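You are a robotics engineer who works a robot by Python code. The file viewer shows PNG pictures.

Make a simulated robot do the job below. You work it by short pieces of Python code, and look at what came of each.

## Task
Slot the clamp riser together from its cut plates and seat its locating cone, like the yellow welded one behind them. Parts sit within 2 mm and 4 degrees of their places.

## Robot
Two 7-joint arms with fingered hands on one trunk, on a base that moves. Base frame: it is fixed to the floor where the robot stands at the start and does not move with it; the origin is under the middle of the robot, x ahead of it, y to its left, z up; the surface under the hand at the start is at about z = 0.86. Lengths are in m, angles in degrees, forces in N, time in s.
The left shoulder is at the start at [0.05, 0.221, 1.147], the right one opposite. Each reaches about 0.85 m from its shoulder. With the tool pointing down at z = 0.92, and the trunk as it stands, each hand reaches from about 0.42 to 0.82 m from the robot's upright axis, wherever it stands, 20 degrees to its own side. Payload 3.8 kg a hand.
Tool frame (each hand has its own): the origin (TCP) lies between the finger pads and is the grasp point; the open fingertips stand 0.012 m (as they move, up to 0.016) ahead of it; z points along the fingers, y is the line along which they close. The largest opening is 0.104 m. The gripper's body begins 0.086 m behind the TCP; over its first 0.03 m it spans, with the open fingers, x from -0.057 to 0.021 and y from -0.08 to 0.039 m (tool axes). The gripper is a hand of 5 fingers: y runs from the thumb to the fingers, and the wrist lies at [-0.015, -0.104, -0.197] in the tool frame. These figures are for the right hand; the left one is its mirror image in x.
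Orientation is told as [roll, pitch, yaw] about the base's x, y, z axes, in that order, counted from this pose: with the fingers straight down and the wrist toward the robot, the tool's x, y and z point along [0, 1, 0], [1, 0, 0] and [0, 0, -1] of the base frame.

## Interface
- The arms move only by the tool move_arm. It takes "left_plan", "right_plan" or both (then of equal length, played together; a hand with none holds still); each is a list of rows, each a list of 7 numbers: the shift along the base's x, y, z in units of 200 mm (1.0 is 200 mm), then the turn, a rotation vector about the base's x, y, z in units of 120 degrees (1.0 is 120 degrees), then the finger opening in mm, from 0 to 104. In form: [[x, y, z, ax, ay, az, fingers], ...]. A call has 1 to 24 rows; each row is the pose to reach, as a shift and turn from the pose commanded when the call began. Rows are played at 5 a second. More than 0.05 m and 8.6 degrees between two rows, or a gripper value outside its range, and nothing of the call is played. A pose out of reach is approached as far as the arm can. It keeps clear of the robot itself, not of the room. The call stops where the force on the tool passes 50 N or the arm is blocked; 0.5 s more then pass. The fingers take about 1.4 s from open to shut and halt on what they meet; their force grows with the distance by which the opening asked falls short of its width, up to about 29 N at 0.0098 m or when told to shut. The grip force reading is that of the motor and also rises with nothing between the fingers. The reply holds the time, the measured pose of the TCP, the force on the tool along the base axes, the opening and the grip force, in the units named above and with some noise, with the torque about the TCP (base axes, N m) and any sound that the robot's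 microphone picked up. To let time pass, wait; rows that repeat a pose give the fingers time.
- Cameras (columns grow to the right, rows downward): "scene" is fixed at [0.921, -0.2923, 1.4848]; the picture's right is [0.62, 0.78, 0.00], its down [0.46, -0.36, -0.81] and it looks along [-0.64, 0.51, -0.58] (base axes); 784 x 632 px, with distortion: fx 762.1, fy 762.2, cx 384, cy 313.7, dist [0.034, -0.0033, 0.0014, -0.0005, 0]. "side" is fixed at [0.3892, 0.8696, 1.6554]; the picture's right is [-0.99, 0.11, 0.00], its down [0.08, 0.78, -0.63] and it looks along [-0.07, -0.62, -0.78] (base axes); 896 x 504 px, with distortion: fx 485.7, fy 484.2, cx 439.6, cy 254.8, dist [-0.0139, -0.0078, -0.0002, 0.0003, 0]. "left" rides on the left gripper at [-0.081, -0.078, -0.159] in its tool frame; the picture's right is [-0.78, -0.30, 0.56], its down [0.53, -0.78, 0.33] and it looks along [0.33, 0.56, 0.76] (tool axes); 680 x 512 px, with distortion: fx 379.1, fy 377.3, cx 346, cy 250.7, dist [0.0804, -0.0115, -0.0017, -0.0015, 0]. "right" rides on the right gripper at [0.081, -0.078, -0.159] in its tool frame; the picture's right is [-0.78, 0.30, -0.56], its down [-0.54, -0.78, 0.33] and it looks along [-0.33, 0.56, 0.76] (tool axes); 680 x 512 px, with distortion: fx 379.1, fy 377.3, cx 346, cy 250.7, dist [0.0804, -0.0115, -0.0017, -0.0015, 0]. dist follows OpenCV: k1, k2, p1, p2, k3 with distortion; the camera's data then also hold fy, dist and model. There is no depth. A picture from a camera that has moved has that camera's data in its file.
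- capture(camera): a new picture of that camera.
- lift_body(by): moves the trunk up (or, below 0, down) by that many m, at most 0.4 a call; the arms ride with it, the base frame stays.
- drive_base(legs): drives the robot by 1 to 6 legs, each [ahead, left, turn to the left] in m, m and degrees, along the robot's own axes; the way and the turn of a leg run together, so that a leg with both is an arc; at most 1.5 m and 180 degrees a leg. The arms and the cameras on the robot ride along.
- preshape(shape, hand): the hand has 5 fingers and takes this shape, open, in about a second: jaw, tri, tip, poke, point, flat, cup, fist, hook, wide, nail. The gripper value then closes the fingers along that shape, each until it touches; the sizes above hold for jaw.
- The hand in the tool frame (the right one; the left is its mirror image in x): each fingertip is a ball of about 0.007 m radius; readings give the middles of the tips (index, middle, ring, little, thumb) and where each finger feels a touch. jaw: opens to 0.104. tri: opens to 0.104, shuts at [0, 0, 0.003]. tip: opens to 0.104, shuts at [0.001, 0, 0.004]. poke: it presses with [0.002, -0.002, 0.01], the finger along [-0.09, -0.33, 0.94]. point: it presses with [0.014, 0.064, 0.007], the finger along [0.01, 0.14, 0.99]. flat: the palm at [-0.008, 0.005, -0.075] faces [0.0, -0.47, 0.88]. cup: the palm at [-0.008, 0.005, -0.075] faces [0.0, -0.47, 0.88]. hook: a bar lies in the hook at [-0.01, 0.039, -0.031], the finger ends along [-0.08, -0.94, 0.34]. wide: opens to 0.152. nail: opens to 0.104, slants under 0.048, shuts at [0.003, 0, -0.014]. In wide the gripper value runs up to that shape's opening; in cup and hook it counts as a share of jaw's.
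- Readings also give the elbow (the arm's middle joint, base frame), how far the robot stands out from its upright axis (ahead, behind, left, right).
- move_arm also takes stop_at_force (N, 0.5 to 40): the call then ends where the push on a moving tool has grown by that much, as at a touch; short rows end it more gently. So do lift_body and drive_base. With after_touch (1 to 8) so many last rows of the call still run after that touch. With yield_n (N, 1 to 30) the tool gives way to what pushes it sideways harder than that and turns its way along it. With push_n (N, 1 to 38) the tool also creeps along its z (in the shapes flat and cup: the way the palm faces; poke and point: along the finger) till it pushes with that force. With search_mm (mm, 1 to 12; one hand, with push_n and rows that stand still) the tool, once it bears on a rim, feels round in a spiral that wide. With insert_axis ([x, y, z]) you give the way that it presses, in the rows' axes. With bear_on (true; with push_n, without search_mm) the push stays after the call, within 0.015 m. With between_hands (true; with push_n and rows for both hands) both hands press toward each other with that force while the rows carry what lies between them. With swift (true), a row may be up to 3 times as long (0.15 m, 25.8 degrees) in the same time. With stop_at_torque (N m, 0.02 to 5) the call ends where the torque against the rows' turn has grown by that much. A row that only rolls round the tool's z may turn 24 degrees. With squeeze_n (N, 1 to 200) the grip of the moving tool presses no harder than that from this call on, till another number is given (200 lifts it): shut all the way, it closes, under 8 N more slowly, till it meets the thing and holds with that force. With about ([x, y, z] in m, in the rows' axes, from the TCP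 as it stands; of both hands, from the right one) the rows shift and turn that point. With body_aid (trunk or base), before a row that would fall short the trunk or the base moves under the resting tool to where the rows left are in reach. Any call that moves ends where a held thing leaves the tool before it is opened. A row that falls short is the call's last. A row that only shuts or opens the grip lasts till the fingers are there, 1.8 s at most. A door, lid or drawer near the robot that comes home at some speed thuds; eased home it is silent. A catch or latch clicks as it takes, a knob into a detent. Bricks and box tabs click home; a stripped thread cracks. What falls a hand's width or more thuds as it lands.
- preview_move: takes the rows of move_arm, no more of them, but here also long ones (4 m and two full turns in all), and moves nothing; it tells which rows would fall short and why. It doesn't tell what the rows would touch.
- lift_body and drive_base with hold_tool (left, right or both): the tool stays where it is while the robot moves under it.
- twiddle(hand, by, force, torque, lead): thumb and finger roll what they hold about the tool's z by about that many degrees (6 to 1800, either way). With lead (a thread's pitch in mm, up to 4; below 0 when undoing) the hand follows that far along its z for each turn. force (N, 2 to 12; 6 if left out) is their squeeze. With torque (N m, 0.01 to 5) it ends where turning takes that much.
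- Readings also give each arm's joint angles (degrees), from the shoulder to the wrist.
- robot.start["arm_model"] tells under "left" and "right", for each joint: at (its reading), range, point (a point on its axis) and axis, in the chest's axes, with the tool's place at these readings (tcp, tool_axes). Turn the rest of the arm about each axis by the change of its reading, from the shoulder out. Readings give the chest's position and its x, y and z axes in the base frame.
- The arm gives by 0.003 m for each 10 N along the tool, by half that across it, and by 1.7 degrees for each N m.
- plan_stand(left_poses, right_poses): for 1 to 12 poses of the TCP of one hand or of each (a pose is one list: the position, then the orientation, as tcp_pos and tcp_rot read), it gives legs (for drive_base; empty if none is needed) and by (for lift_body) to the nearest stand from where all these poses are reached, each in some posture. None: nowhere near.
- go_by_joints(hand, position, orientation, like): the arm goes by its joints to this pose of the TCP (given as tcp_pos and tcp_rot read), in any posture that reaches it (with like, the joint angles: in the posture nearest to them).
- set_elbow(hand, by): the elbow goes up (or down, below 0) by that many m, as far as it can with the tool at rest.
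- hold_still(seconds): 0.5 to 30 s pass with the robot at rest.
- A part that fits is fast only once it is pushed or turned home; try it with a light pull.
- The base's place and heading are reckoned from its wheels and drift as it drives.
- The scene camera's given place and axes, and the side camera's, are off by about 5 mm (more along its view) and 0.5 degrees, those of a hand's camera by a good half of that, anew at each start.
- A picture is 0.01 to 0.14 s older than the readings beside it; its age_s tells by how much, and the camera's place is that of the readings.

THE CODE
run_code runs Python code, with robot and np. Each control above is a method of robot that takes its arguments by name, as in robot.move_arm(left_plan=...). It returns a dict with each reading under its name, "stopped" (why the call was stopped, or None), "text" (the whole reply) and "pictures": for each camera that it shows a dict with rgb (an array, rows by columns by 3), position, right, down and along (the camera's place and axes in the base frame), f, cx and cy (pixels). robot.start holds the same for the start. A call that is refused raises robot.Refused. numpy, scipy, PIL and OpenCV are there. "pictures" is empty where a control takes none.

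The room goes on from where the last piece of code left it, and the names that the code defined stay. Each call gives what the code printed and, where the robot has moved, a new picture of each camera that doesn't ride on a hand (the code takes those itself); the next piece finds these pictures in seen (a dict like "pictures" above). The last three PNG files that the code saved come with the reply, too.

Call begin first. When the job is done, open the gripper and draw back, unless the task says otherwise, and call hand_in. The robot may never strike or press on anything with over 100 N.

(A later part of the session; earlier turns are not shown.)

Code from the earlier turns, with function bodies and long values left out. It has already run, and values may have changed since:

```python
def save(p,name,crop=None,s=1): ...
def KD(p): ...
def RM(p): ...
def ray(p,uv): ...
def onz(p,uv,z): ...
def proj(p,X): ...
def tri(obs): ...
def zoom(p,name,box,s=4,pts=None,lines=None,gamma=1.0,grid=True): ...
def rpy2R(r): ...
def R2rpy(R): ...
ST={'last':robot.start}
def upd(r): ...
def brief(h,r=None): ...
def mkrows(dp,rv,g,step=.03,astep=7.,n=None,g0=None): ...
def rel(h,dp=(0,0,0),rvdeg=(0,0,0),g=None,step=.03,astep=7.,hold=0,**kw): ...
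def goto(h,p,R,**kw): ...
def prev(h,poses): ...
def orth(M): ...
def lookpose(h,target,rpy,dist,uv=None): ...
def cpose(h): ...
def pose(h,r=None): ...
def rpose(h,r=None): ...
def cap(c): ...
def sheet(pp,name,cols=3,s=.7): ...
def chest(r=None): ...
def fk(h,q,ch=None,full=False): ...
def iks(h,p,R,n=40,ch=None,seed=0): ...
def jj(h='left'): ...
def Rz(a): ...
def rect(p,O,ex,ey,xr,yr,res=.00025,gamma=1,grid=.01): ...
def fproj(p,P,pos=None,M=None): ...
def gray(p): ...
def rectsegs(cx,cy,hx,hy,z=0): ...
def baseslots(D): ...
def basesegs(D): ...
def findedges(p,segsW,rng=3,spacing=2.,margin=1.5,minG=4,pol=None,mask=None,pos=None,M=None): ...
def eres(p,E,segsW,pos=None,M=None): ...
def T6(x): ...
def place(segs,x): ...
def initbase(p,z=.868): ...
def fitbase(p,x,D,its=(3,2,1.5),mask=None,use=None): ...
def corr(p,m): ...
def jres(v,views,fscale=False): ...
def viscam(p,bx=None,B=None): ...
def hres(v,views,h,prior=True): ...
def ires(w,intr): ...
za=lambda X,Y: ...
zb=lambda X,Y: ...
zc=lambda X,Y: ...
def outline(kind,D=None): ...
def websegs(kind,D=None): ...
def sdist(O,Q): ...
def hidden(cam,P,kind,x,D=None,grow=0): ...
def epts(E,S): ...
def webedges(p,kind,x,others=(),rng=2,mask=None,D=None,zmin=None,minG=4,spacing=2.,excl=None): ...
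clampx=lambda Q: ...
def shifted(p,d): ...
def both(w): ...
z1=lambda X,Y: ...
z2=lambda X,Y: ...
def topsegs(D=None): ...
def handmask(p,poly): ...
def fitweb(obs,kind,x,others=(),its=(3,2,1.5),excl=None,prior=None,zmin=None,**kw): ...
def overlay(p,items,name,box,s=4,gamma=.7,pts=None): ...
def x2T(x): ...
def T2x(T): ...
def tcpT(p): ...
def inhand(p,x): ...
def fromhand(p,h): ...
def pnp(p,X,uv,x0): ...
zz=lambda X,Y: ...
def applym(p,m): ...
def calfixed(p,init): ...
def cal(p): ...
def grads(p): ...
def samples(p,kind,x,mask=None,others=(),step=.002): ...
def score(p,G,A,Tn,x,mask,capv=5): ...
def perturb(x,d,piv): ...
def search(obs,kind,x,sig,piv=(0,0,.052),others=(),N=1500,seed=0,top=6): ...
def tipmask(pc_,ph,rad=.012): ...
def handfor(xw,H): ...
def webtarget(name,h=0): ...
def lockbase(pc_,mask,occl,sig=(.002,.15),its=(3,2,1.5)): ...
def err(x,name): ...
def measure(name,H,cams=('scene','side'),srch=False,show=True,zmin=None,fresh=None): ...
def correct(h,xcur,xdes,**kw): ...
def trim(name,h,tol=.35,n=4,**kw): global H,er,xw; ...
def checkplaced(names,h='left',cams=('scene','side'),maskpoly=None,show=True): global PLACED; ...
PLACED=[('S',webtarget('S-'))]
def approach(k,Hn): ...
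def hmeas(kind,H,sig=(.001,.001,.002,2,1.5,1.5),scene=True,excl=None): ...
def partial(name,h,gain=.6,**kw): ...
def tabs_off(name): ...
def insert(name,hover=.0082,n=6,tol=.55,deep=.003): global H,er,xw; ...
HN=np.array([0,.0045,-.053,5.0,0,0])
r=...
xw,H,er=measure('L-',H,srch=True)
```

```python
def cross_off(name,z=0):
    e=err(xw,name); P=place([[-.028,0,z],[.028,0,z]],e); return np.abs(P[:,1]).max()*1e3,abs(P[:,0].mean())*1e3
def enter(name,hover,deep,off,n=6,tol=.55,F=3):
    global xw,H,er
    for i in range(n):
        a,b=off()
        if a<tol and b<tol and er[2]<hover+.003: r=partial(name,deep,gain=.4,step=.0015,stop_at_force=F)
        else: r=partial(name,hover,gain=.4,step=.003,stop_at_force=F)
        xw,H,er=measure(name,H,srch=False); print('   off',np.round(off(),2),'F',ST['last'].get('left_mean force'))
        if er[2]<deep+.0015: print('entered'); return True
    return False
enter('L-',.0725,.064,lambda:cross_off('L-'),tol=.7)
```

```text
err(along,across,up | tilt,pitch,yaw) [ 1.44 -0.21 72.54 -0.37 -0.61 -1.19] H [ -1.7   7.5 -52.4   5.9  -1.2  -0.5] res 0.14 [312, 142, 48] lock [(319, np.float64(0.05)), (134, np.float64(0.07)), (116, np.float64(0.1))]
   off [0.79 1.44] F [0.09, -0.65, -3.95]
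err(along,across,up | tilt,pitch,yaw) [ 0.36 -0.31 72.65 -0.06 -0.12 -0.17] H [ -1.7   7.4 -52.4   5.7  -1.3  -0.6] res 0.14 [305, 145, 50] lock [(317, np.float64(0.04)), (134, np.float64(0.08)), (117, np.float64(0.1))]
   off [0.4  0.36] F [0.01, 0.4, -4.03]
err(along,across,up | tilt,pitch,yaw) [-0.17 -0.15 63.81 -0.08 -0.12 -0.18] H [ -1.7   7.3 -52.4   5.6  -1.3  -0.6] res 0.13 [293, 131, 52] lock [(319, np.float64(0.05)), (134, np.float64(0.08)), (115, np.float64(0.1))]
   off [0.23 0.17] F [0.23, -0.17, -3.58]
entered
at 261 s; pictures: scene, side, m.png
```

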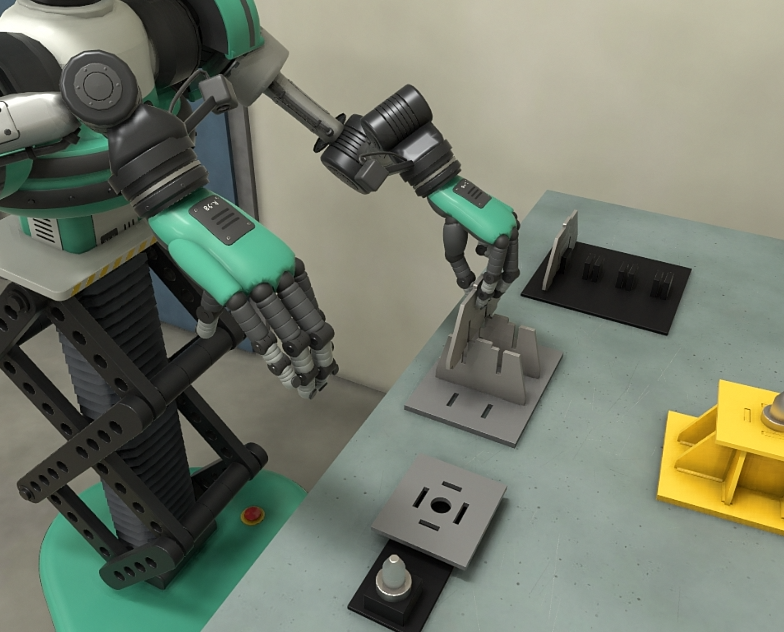

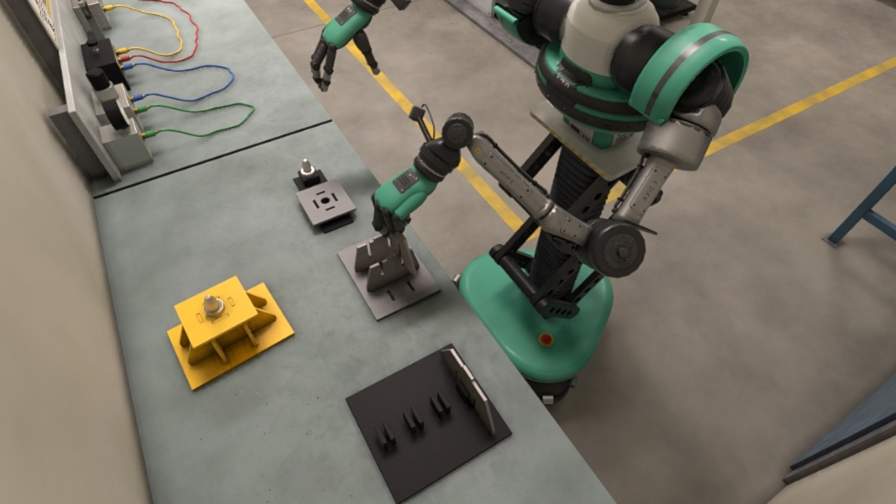

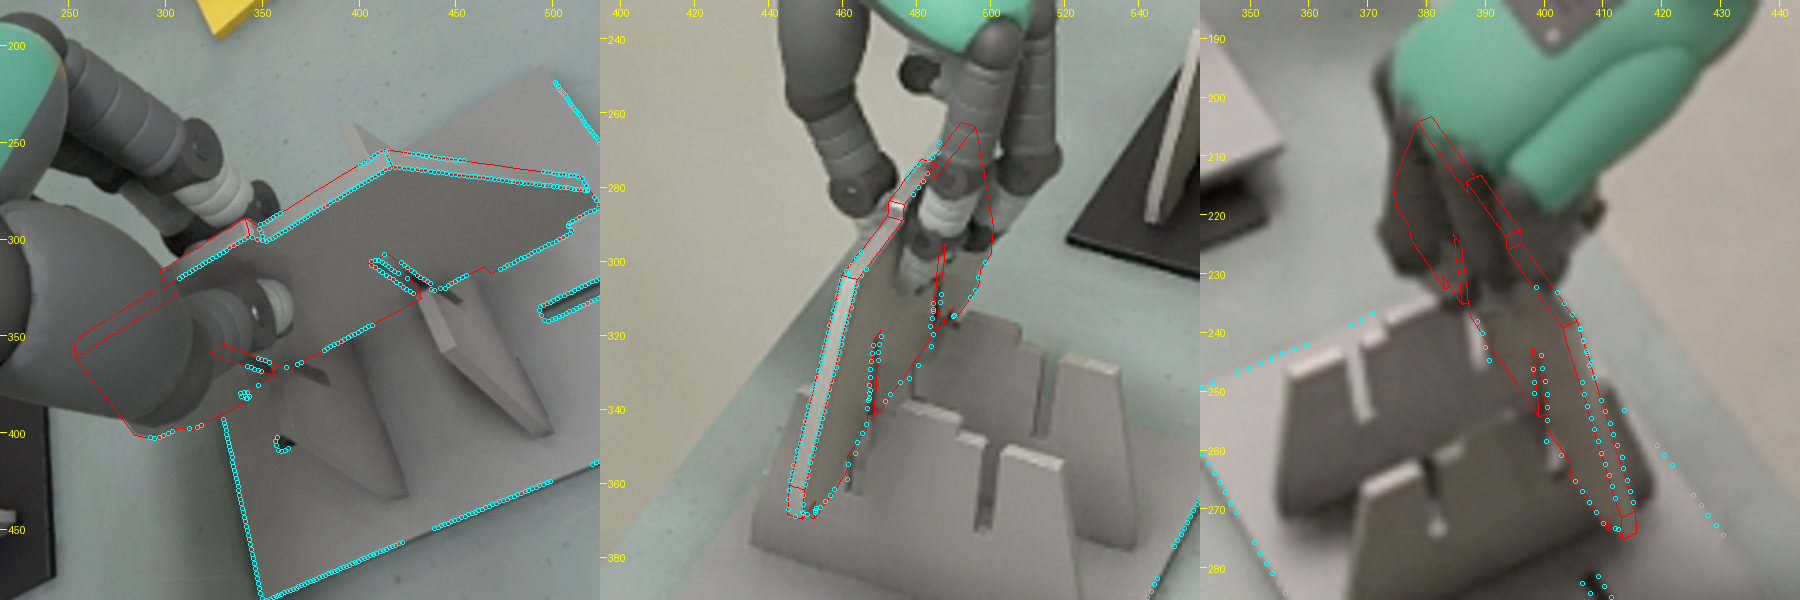

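```python
r=partial('L-',.039,gain=.4,step=.003,stop_at_force=3); brief('left')
xw,H,er=measure('L-',H,srch=False); print(ST['last'].get('left_mean force'))
if not r['stopped']: enter('L-',.0375,.028,lambda:cross_off('L-',.02),tol=.7,n=4)
```

```text
left t 262.9 pos [0.4055, 0.2654, 0.9588] rot [-1.2, -5.7, 24.8] F [0.6, 1.1, -4.3] T [-0.01, 0.01, 0.03] gap 0.0001 gf 29.1 stop None
err(along,across,up | tilt,pitch,yaw) [-0.57  0.23 38.45  0.   -0.11  0.44] H [ -1.7   7.4 -52.4   5.6  -1.3  -0. ] res 0.14 [269, 102, 49] lock [(344, np.float64(0.05)), (134, np.float64(0.08)), (115, np.float64(0.11))]
[0.02, 0.31, -4.28]
err(along,across,up | tilt,pitch,yaw) [-0.33  0.25 28.46 -0.06 -0.53  0.43] H [ -1.3   7.3 -52.5   5.6  -1.7  -0. ] res 0.13 [261, 100, 48] lock [(356, np.float64(0.04)), (134, np.float64(0.08)), (112, np.float64(0.1))]
   off [0.48 0.51] F [0.14, -0.11, -3.77]
entered
at 266 s; pictures: scene, side, m.png
```

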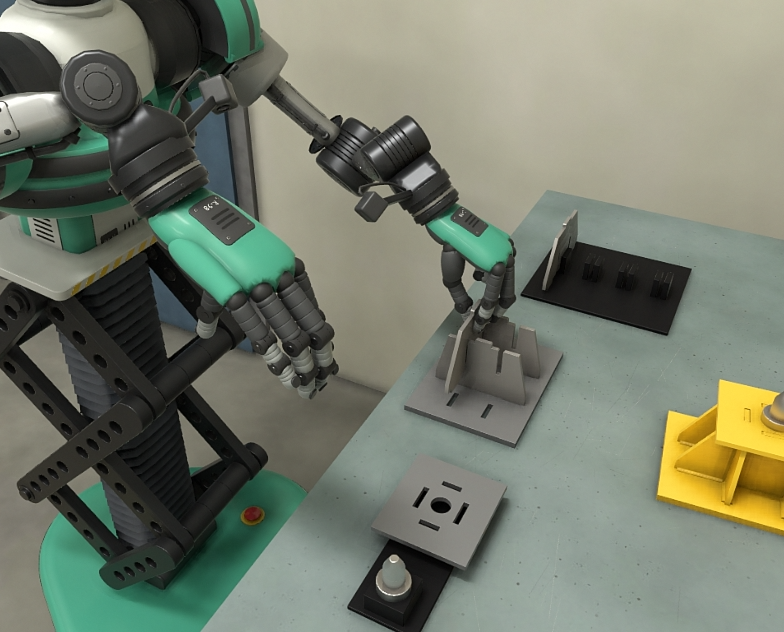

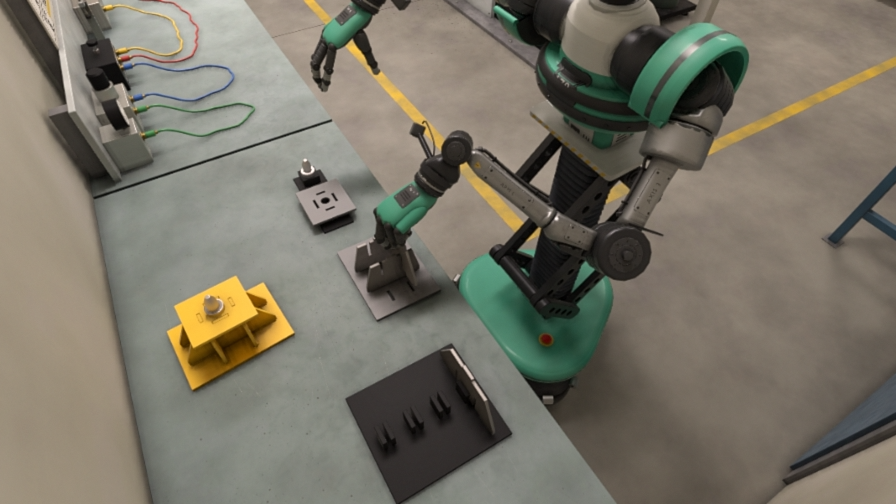

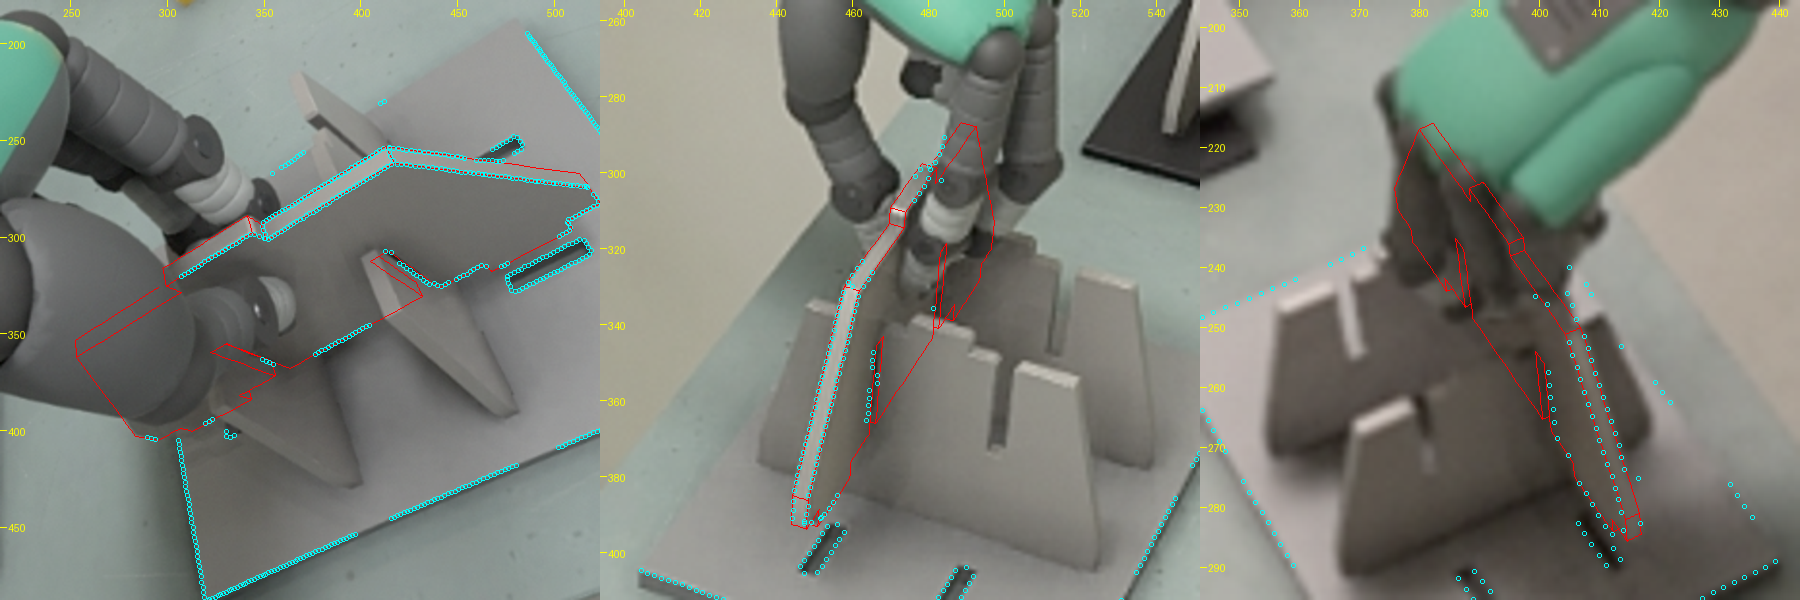

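```python
r=partial('L-',.0095,gain=.5,step=.003,stop_at_force=3); brief('left')
xw,H,er=measure('L-',H,srch=False); print(ST['last'].get('left_mean force'),tabs_off('L-'))
if not r['stopped']: enter('L-',.0085,.003,lambda:tabs_off('L-'),tol=.7,n=4,F=4)
```

```text
left t 267.4 pos [0.404, 0.2654, 0.9309] rot [-1.6, -5.9, 24.3] F [0.2, 0.2, -4.1] T [0.02, 0.03, -0.01] gap 0.0001 gf 29.5 stop None
err(along,across,up | tilt,pitch,yaw) [ 0.05 -0.08  9.23 -0.01  0.34  0.19] H [ -1.4   7.3 -52.7   5.8  -1.2   0.2] res 0.1 [259, 92, 48] lock [(348, np.float64(0.05)), (125, np.float64(0.09)), (104, np.float64(0.1))]
[0.24, 0.0, -3.41] (np.float64(0.2753187001941804), np.float64(0.004654275113223638))
err(along,across,up | tilt,pitch,yaw) [-0.35 -0.01  2.46  0.11  0.77 -0.25] H [ -1.8   7.5 -52.8   6.   -0.8  -0.2] res 0.12 [230, 83, 42] lock [(357, np.float64(0.06)), (118, np.float64(0.08)), (103, np.float64(0.09))]
   off [0.25 0.44] F [0.0, 0.24, -3.97]
entered
at 270 s; pictures: scene, side, m.png
```

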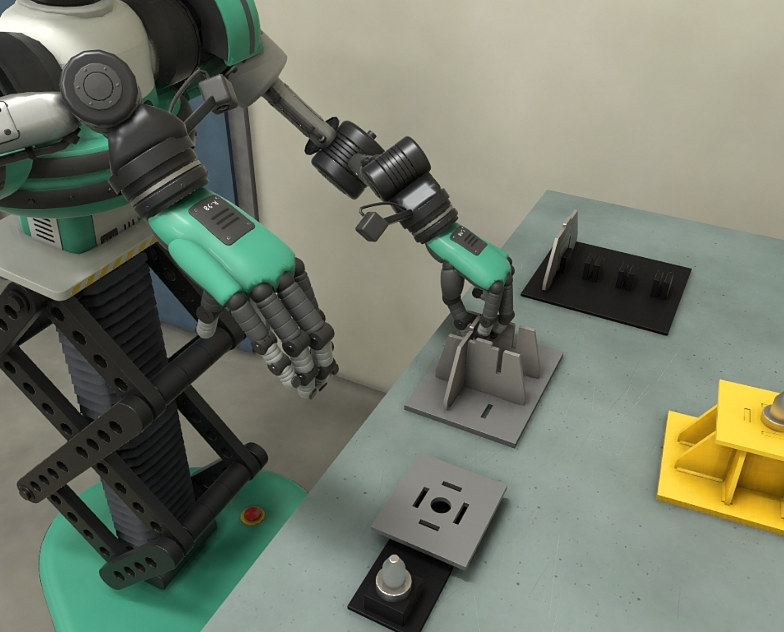

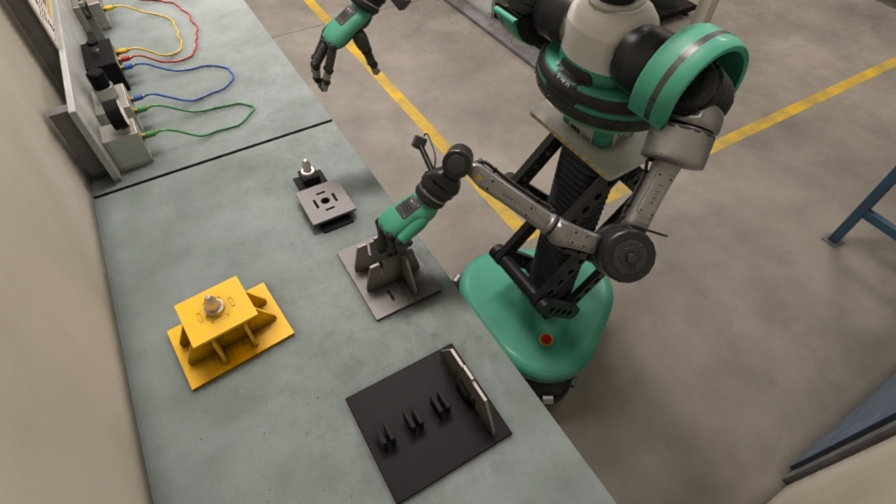

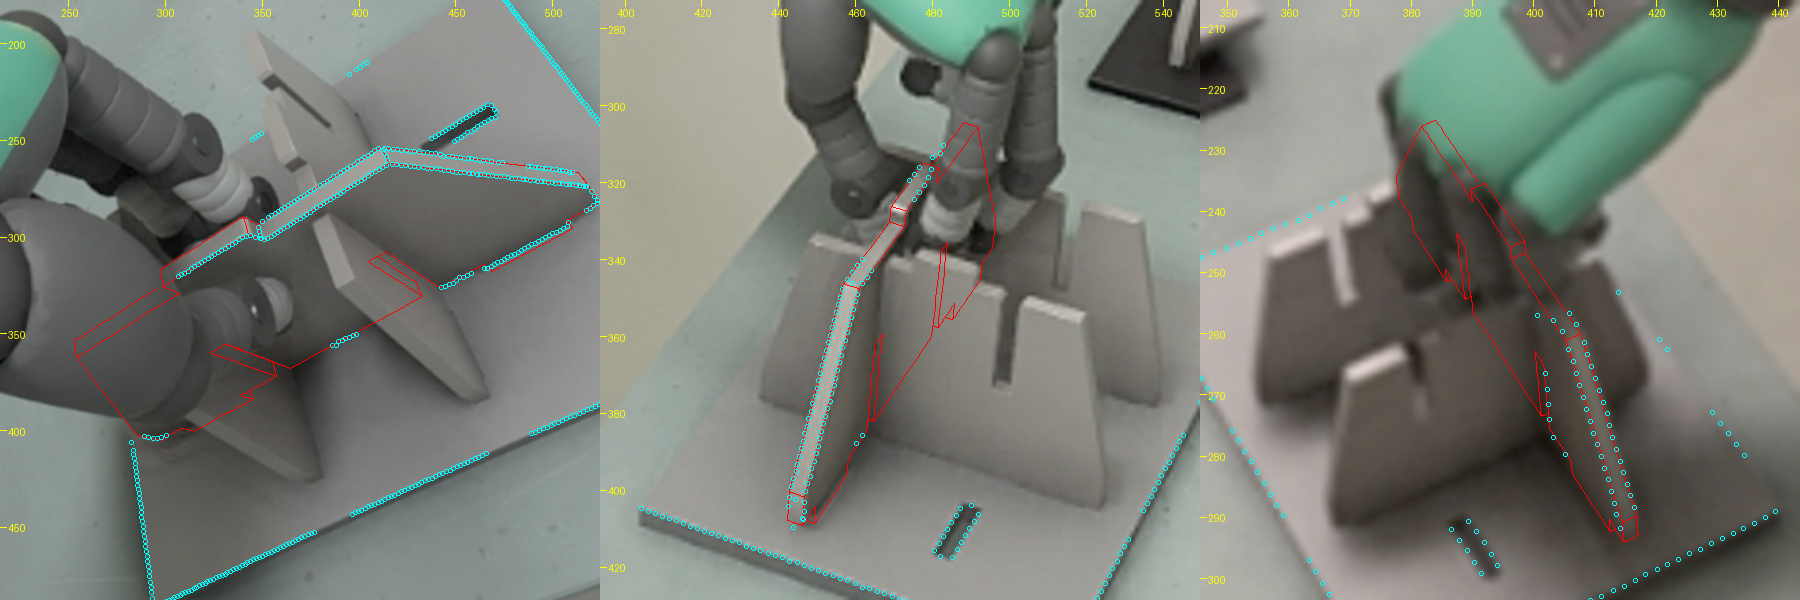

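```python
r=rel('left',[0,0,-.0055],step=.001,stop_at_force=7); brief('left')
xw,H,er=measure('L-',H,show=False); print(ST['last'].get('left_mean force'))
if er[2]<.001:
    r=rel('left',[0,0,.0005],step=.001)
    r=rel('left',g=18,hold=2); brief('left')
    r=rel('left',[0,0,.06],step=.01,stop_at_force=4); brief('left')
    PLACED.append(('L',webtarget('L-')))
    checkplaced(['S-','S+','L-'])
```

```text
left t 271.3 pos [0.405, 0.2651, 0.9215] rot [-1.6, -6.0, 24.3] F [0.0, -0.1, 2.9] T [0.04, 0.04, 0.03] gap 0.0001 gf 29.1 stop None
err(along,across,up | tilt,pitch,yaw) [ 0.25  0.07  0.12 -0.12 -0.04  0.01] H [ -1.    7.3 -52.3   5.8  -1.6   0. ] res 0.11 [199, 77, 38] lock [(361, np.float64(0.07)), (125, np.float64(0.08)), (101, np.float64(0.09))]
[-0.6, -0.22, 2.64]
left t 275.1 pos [0.405, 0.2642, 0.921] rot [-1.7, -5.9, 24.3] F [0.8, -1.5, -0.4] T [0.02, -0.02, -0.01] gap 0.0167 gf 0.0 stop None
left t 278.6 pos [0.4046, 0.2655, 0.979] rot [-1.7, -5.9, 24.3] F [0.0, 0.6, -0.3] T [-0.04, 0.01, 0.01] gap 0.0167 gf 0.1 stop None
S- [ 0.04  0.18 -0.23 -0.04 -0.09  0.28] 0.16 [218, 98, 13]
S+ [ 0.18  0.44 -0.18  0.22 -0.16  0.28] 0.13 [85, 60, 15]
L- [ 0.27  0.19  0.01 -0.08 -0.04  0.05] 0.12 [179, 102, 49]
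lock [(array([-0.41, -0.4 , -0.52, -0.07,  0.11, -0.02]), 300), (array([-0.1 , -0.17, -0.02,  0.01,  0.01,  0.15]), 113), (array([-0.15, -0.16, -0.13,  0.01, -0.01, -0.  ]), 100)]
at 279 s; pictures: scene, side, m.png
```

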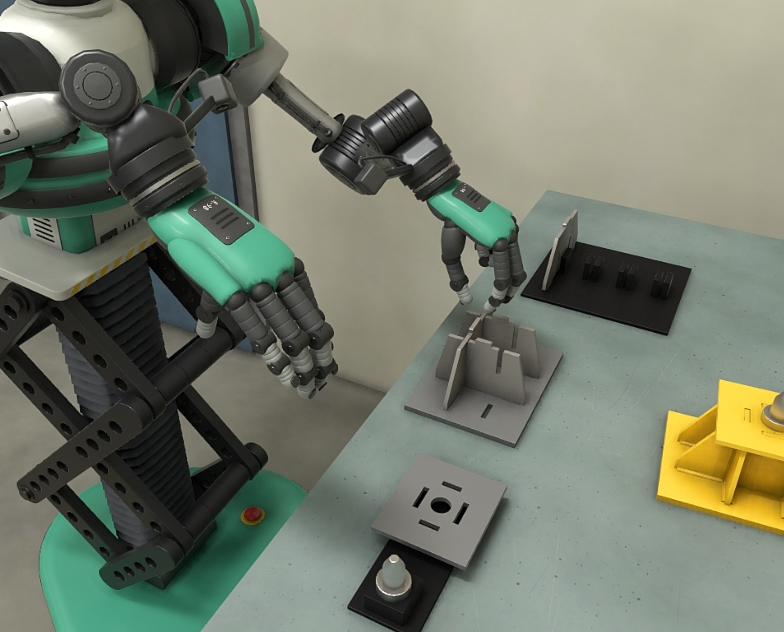

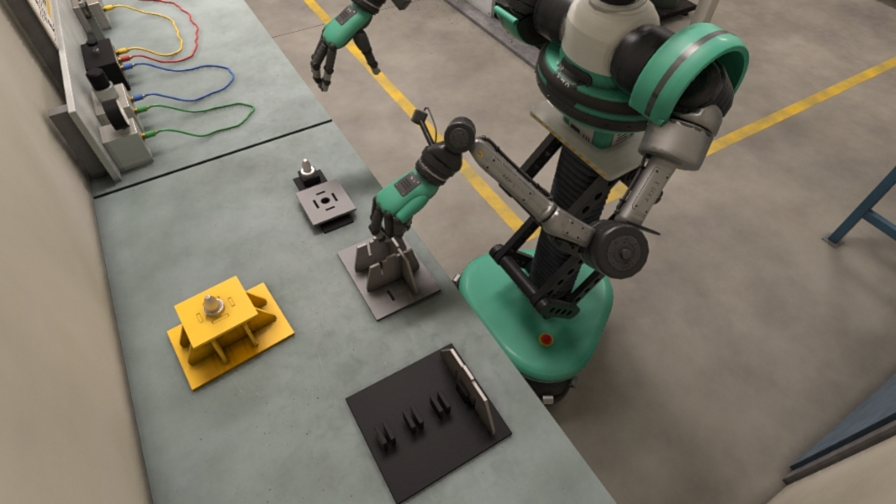

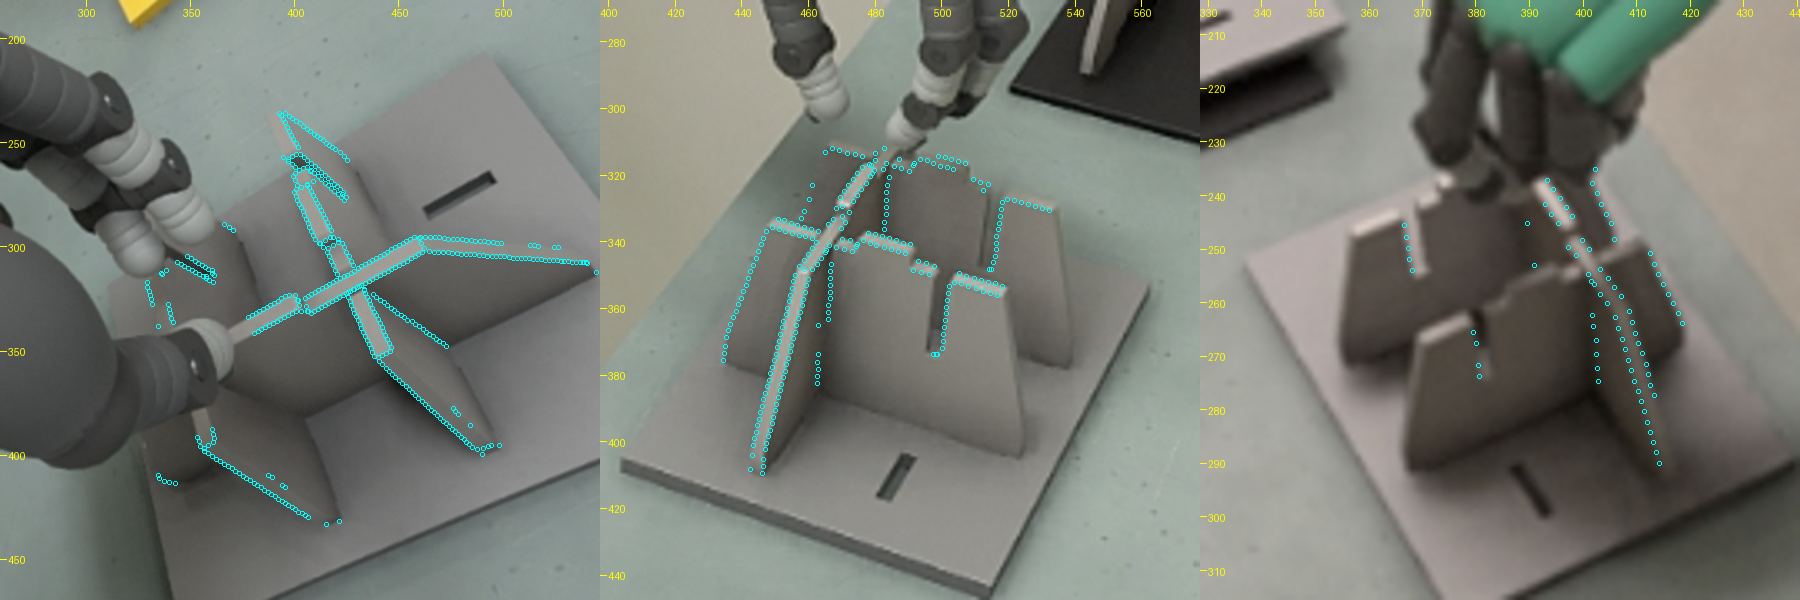

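```python
INRACK=[0]
r=rel('left',[0,0,.04])
r=goto('left',[.33,.48,1.02],[0,-5,24]); jj()
HN=np.array([0,.005,-.054,5.5,0,0])
p=approach(0,HN)
r=rel('left',g=0,hold=2); brief('left'); print(r.get('left_touch'))
H=hmeas('L',HN,excl=clampx)
r=rel('left',[0,0,.028],step=.006); brief('left')
H=hmeas('L',H)
if not r['stopped']:
    r=rel('left',[0,0,.08],step=.015); brief('left')
    H=hmeas('L',H)
```

```text
[41.1, 44.1, -16.8, 107.0, 39.8, -85.2, 23.3] [-0.0664, 0.4424, 1.042] [-0.0663, -0.0158, 1.2] None
[30.8, 50.0, -9.3, 102.6, 44.9, -74.9, 15.5] [-0.112, 0.4496, 1.0362] [-0.0663, -0.0158, 1.2] None
rack fit [ 0.3608 -1.0969  0.342 ] [ 0.0882 -0.0232  0.0539] 0.08706610603349893
left t 286.0 pos [0.3015, 0.5449, 0.9288] rot [-0.2, -5.4, 24.4] F [-0.1, 0.9, 0.4] T [0.01, 0.01, -0.02] gap 0.0234 gf 0.1 stop None
at grip [-1.45   -2.1171  1.1578]
left t 288.2 pos [0.302, 0.5412, 0.9285] rot [-0.2, -5.5, 24.4] F [0.0, 0.0, -0.6] T [0.01, 0.0, 0.02] gap 0.0 gf 28.9 stop None
[[-0.008, 0.0024, 0.0031], [0.0092, 0.0026, 0.0039], None, None, [0.0009, -0.0016, 0.0032]]
t 288.7 H [  2.    3.9 -53.5   4.4  -0.3   0.1] 0.09 [2196, 2194, 2189, 2183] F [0.16, 0.07, 0.59] [[-8.3, 6.3, 4.1], [9.2, 6.6, 4.4], [1.2, -6.5, 3.4]]
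left t 290.1 pos [0.3005, 0.5437, 0.9563] rot [-0.1, -5.8, 24.4] F [0.8, -0.6, -4.0] T [0.0, -0.05, 0.0] gap 0.0 gf 29.5 stop None
t 290.6 H [  1.9   4.2 -54.2   5.   -0.1   0.5] 0.07 [2396, 2394, 2393, 2388] F [0.14, 0.03, -3.9] [[-8.3, 6.3, 4.1], [9.2, 6.6, 4.4], [1.2, -6.5, 3.4]]
left t 292.3 pos [0.3014, 0.5445, 1.0365] rot [-0.1, -5.8, 24.4] F [-0.4, -0.6, -4.0] T [-0.02, 0.01, 0.03] gap 0.0 gf 29.2 stop None
t 292.8 H [  1.7   4.4 -53.5   4.8  -0.1   0.5] 0.11 [2452, 2447, 2444, 2429] F [0.08, -0.18, -3.44] [[-8.3, 6.3, 4.1], [9.2, 6.6, 4.4], [1.2, -6.5, 3.4]]
at 293 s; pictures: scene, side, h.png
```

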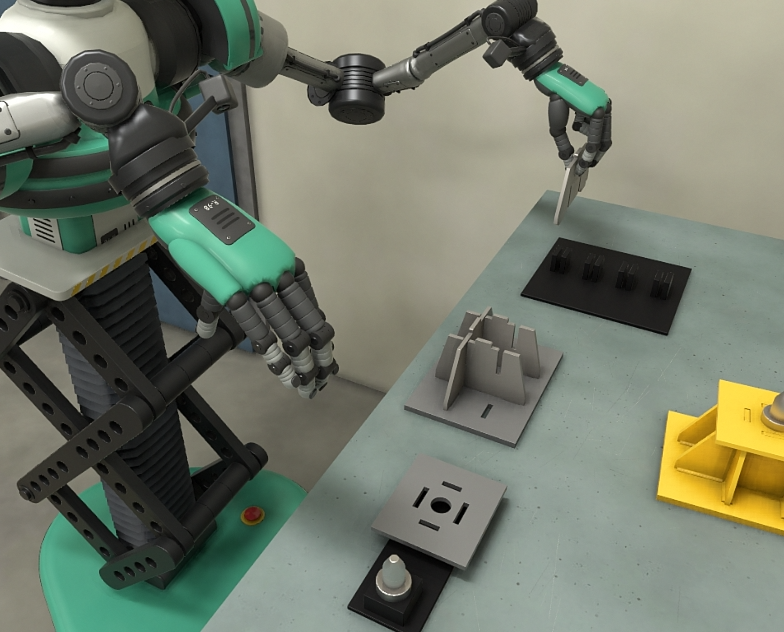

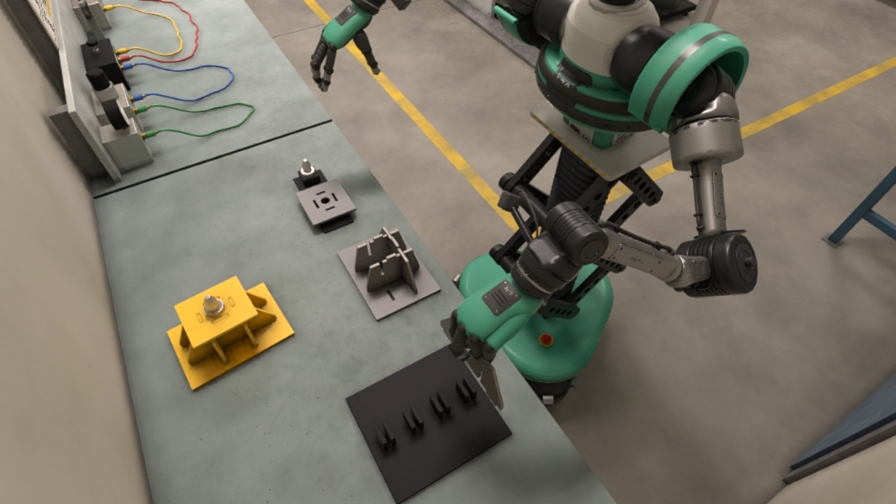

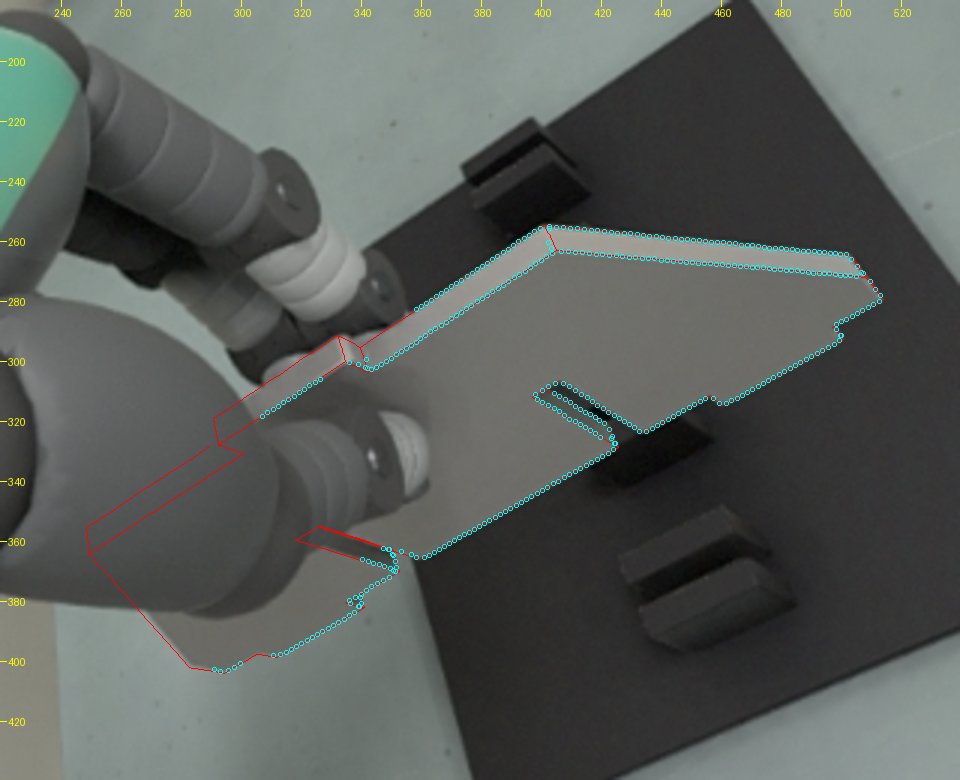

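```python
r=goto('left',*handfor(webtarget('L+',.112),H),step=.025,astep=5); brief('left'); jj()
if not r['stopped']: r=goto('left',*handfor(webtarget('L+',.085),H),step=.012,stop_at_force=4); brief('left'); jj()
xw,H,er=measure('L+',H,srch=True)
enter('L+',.0725,.064,lambda:cross_off('L+'),tol=.7)
```

```text
left t 296.0 pos [0.4436, 0.2761, 1.032] rot [0.0, -4.9, 23.6] F [0.0, 0.4, -3.8] T [-0.02, 0.03, 0.02] gap 0.0 gf 29.2 stop None
[59.2, 16.5, -41.1, 98.8, 21.0, -96.3, 41.6] [0.076, 0.3611, 1.0443] [-0.0656, -0.0155, 1.1999] None
left t 298.0 pos [0.4452, 0.2784, 1.0086] rot [-0.2, -4.7, 24.0] F [-0.5, 0.3, -4.4] T [0.01, -0.01, -0.03] gap 0.0 gf 29.0 stop None
[56.5, 17.2, -41.9, 98.5, 19.5, -93.5, 42.3] [0.0664, 0.3605, 1.0324] [-0.0655, -0.0156, 1.1999] None
err(along,across,up | tilt,pitch,yaw) [ 1.16 -0.84 84.92  0.17  0.    0.24] H [  2.4   3.8 -54.9   4.9  -0.3   0.5] res 0.15 [274, 146, 52] lock [(259, np.float64(0.07)), (122, np.float64(0.08)), (110, np.float64(0.1))]
err(along,across,up | tilt,pitch,yaw) [ 0.6   0.04 74.5   0.2  -0.01  0.24] H [  2.4   3.9 -54.8   4.9  -0.3   0.5] res 0.15 [267, 145, 53] lock [(261, np.float64(0.06)), (120, np.float64(0.08)), (109, np.float64(0.15))]
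   off [0.16 0.6 ] F [0.33, -0.28, -3.39]
err(along,across,up | tilt,pitch,yaw) [-0.54  0.08 64.02  0.15  0.05  0.27] H [  2.4   3.8 -55.1   4.9  -0.2   0.5] res 0.15 [277, 139, 53] lock [(256, np.float64(0.06)), (119, np.float64(0.08)), (104, np.float64(0.12))]
   off [0.21 0.54] F [0.13, 0.4, -4.09]
entered
at 303 s; pictures: scene, side, m.png
```

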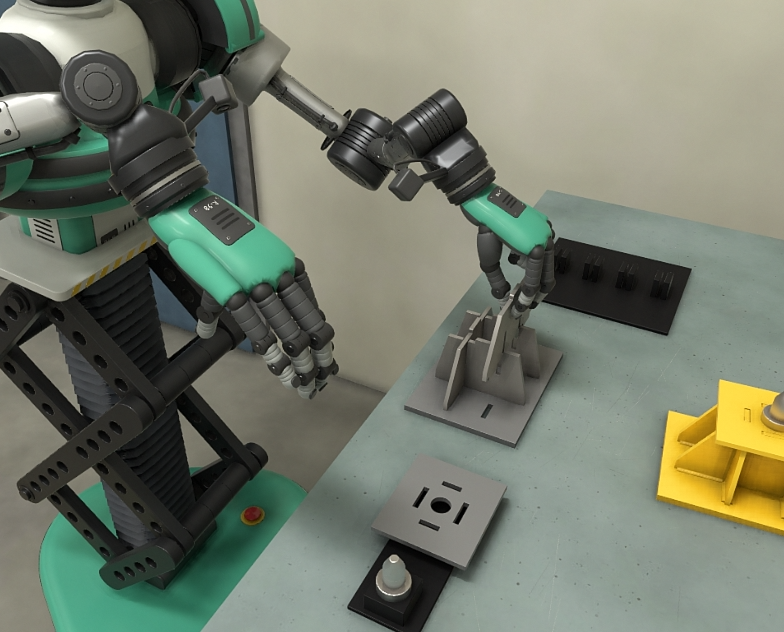

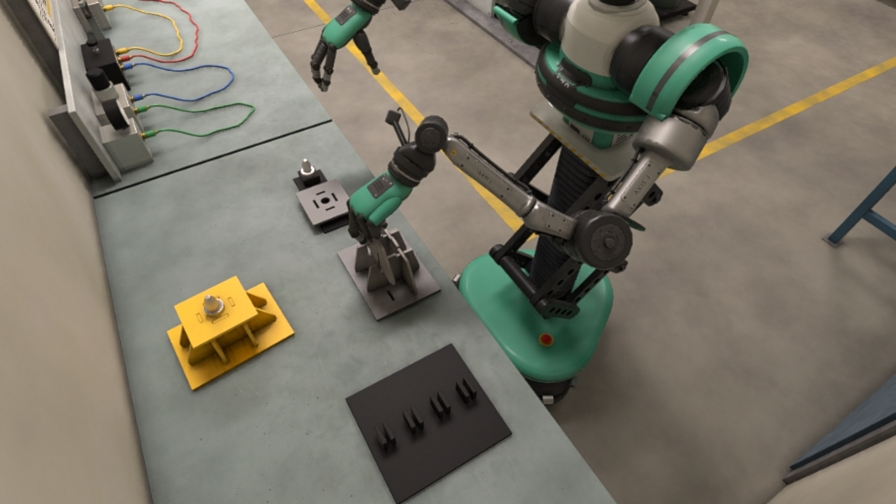

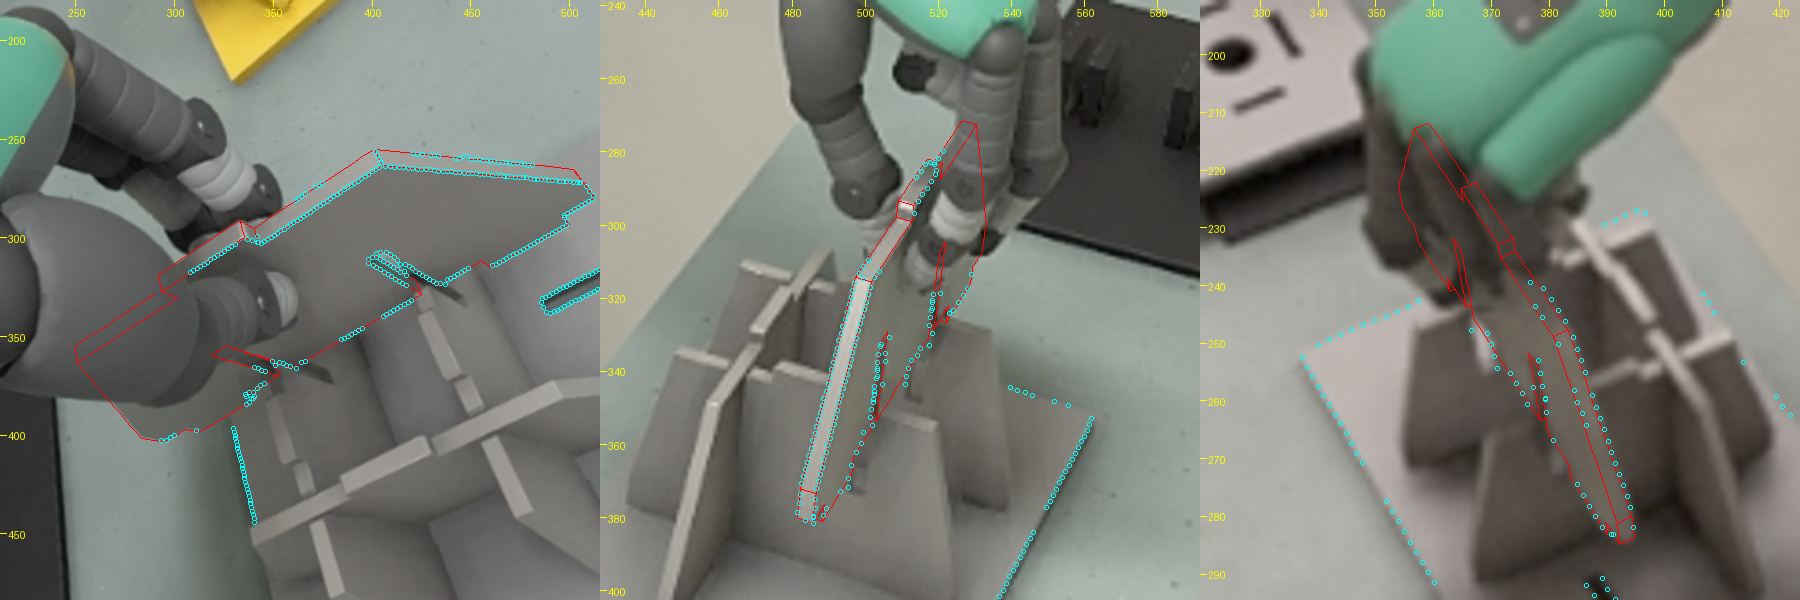

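```python
r=partial('L+',.039,gain=.4,step=.003,stop_at_force=3); brief('left')
xw,H,er=measure('L+',H,srch=False); print(ST['last'].get('left_mean force'))
ok=not r['stopped'] and enter('L+',.0375,.028,lambda:cross_off('L+',.02),tol=.7,n=4)
if ok:
    r=partial('L+',.0095,gain=.5,step=.003,stop_at_force=3); brief('left')
    xw,H,er=measure('L+',H,srch=False); print(ST['last'].get('left_mean force'),tabs_off('L+'))
    if not r['stopped']: enter('L+',.0085,.003,lambda:tabs_off('L+'),tol=.7,n=4,F=4)
```

```text
left t 305.1 pos [0.4444, 0.2777, 0.9611] rot [-0.2, -4.6, 23.7] F [-0.8, -0.9, -3.4] T [-0.02, 0.06, -0.02] gap 0.0 gf 29.1 stop None
err(along,across,up | tilt,pitch,yaw) [-0.7   0.42 38.33  1.23  0.03  0.11] H [  2.3   4.7 -55.    5.9  -0.2   0.8] res 0.11 [214, 113, 43] lock [(259, np.float64(0.06)), (113, np.float64(0.08)), (94, np.float64(0.12))]
[-1.11, -0.32, -3.37]
err(along,across,up | tilt,pitch,yaw) [ 0.13 -0.18 28.18 -0.56  0.05 -0.41] H [  2.6   4.  -55.2   5.2  -0.2   0.3] res 0.12 [204, 107, 46] lock [(256, np.float64(0.06)), (111, np.float64(0.08)), (90, np.float64(0.12))]
   off [0.22 0.15] F [0.13, -0.03, -3.21]
entered
left t 309.8 pos [0.445, 0.2772, 0.9321] rot [-0.1, -5.7, 23.7] F [-0.6, -1.0, -3.3] T [0.01, 0.03, 0.03] gap 0.0 gf 29.2 stop None
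err(along,across,up | tilt,pitch,yaw) [-0.14 -0.56  8.17 -0.26 -0.01 -0.22] H [  2.7   4.2 -55.5   5.4  -0.3   0.4] res 0.12 [215, 101, 48] lock [(219, np.float64(0.05)), (112, np.float64(0.08)), (77, np.float64(0.09))]
[-0.11, 0.56, -3.22] (np.float64(0.8130746537658583), np.float64(0.13934874994389612))
err(along,across,up | tilt,pitch,yaw) [-0.22 -0.63  8.5  -0.49  0.36 -0.22] H [  2.3   3.9 -55.6   5.2   0.2  -0. ] res 0.11 [226, 106, 49] lock [(221, np.float64(0.05)), (106, np.float64(0.09)), (76, np.float64(0.1))]
   off [0.92 0.26] F [0.36, -0.1, -4.09]
err(along,across,up | tilt,pitch,yaw) [-0.25  0.64  8.37 -0.06  0.64  0.22] H [  1.6   3.8 -55.7   4.9   0.8   0.5] res 0.14 [245, 107, 45] lock [(208, np.float64(0.05)), (113, np.float64(0.09)), (78, np.float64(0.09))]
   off [0.85 0.33] F [0.65, 0.25, -3.54]
err(along,across,up | tilt,pitch,yaw) [-0.12  0.6   8.55 -0.04  0.52  0.19] H [  1.3   3.9 -55.9   5.1   1.1   0.5] res 0.14 [250, 108, 49] lock [(222, np.float64(0.05)), (113, np.float64(0.08)), (77, np.float64(0.1))]
   off [0.78 0.19] F [0.99, 0.43, -3.67]
err(along,across,up | tilt,pitch,yaw) [-0.03  0.28  8.79  0.04  0.3   0.45] H [  1.4   4.1 -55.8   5.2   0.9   0.7] res 0.13 [224, 108, 49] lock [(218, np.float64(0.05)), (114, np.float64(0.08)), (79, np.float64(0.09))]
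   off [0.75 0.06] F [0.58, -0.11, -3.85]
at 314 s; pictures: scene, side, m.png
```

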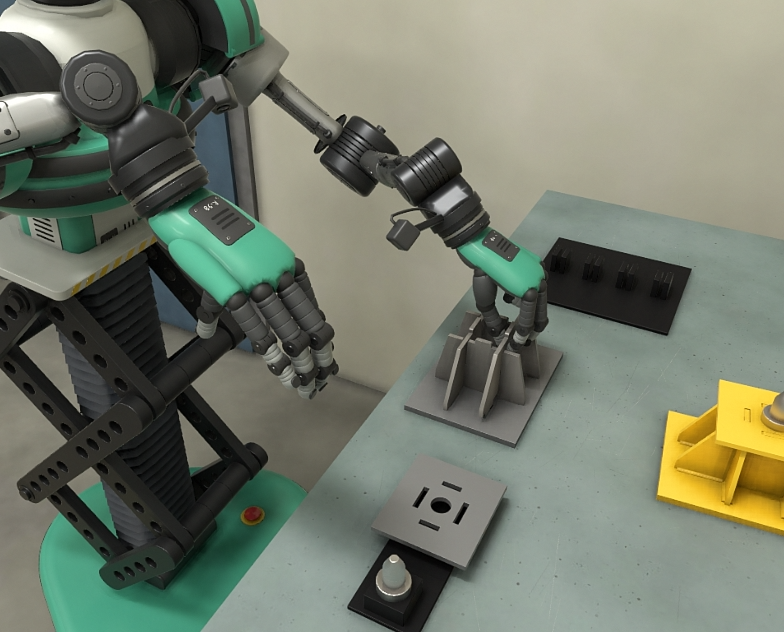

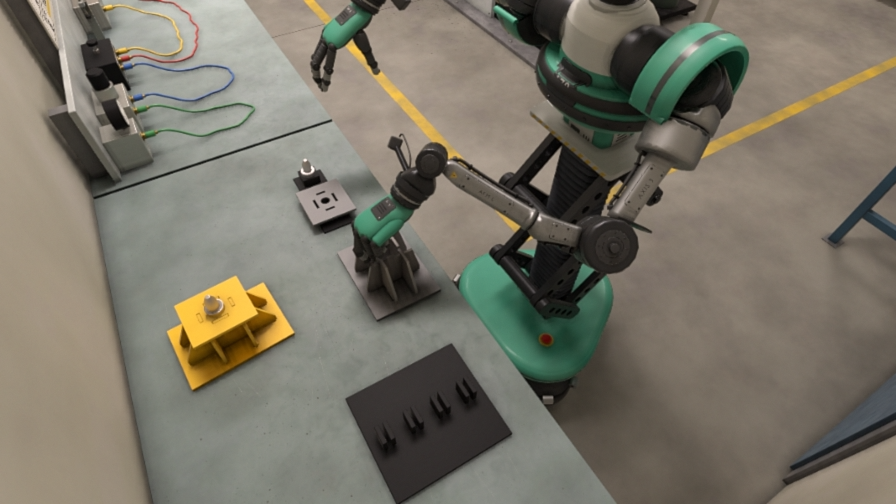

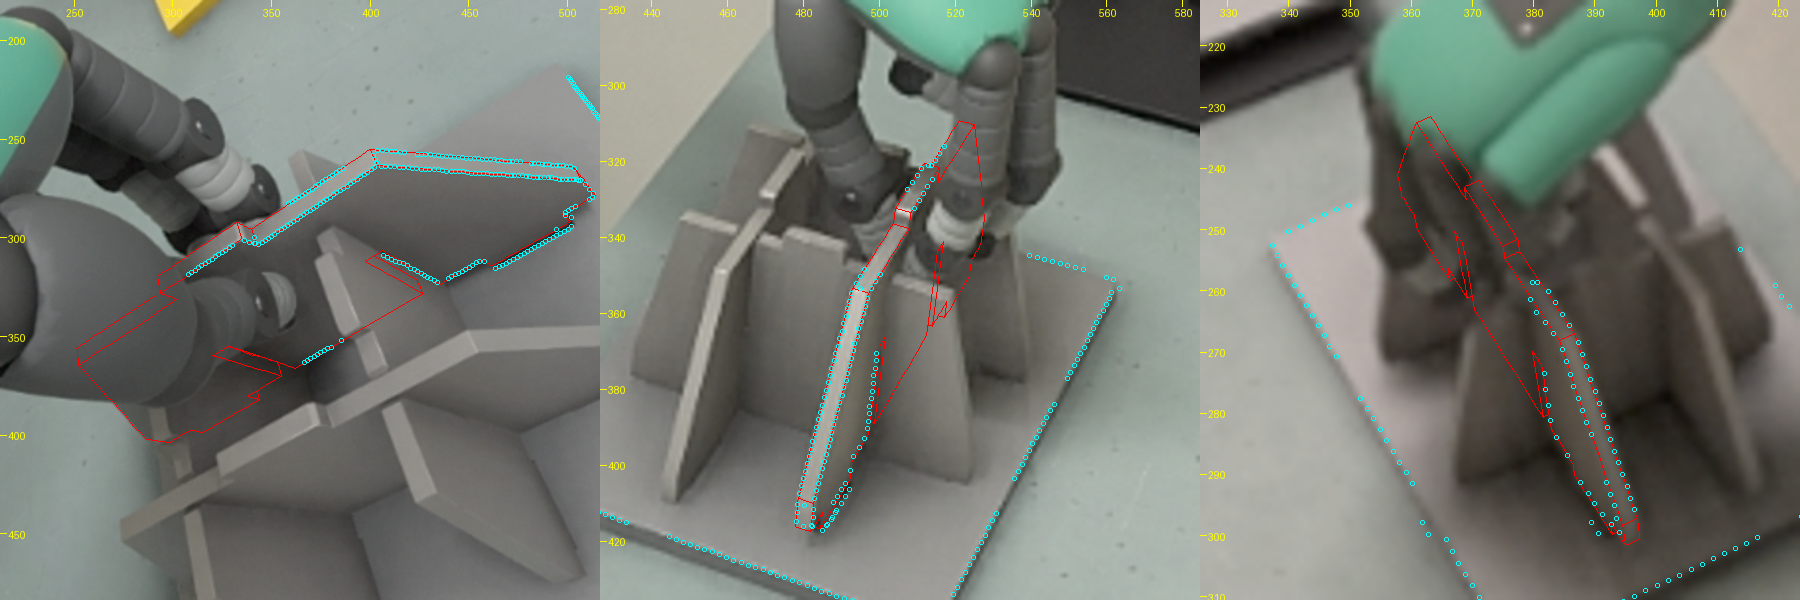

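```python
r=partial('L+',.003,gain=.4,step=.001,stop_at_force=4); brief('left')
xw,H,er=measure('L+',H,srch=False); print(ST['last'].get('left_mean force'),tabs_off('L+'))
```

```text
left t 315.8 pos [0.4449, 0.278, 0.9263] rot [1.2, -4.8, 23.5] F [-0.6, 0.6, -3.0] T [0.01, 0.03, 0.02] gap 0.0 gf 28.5 stop None
err(along,across,up | tilt,pitch,yaw) [ 0.12  0.05  2.49 -0.05 -0.76  0.1 ] H [  1.5   4.  -55.9   4.9   0.3   0.8] res 0.11 [217, 94, 44] lock [(219, np.float64(0.04)), (114, np.float64(0.08)), (74, np.float64(0.09))]
[-0.6, 0.29, -3.61] (np.float64(0.150837668803953), np.float64(0.21426747989038153))
at 316 s; pictures: scene, side, m.png
```

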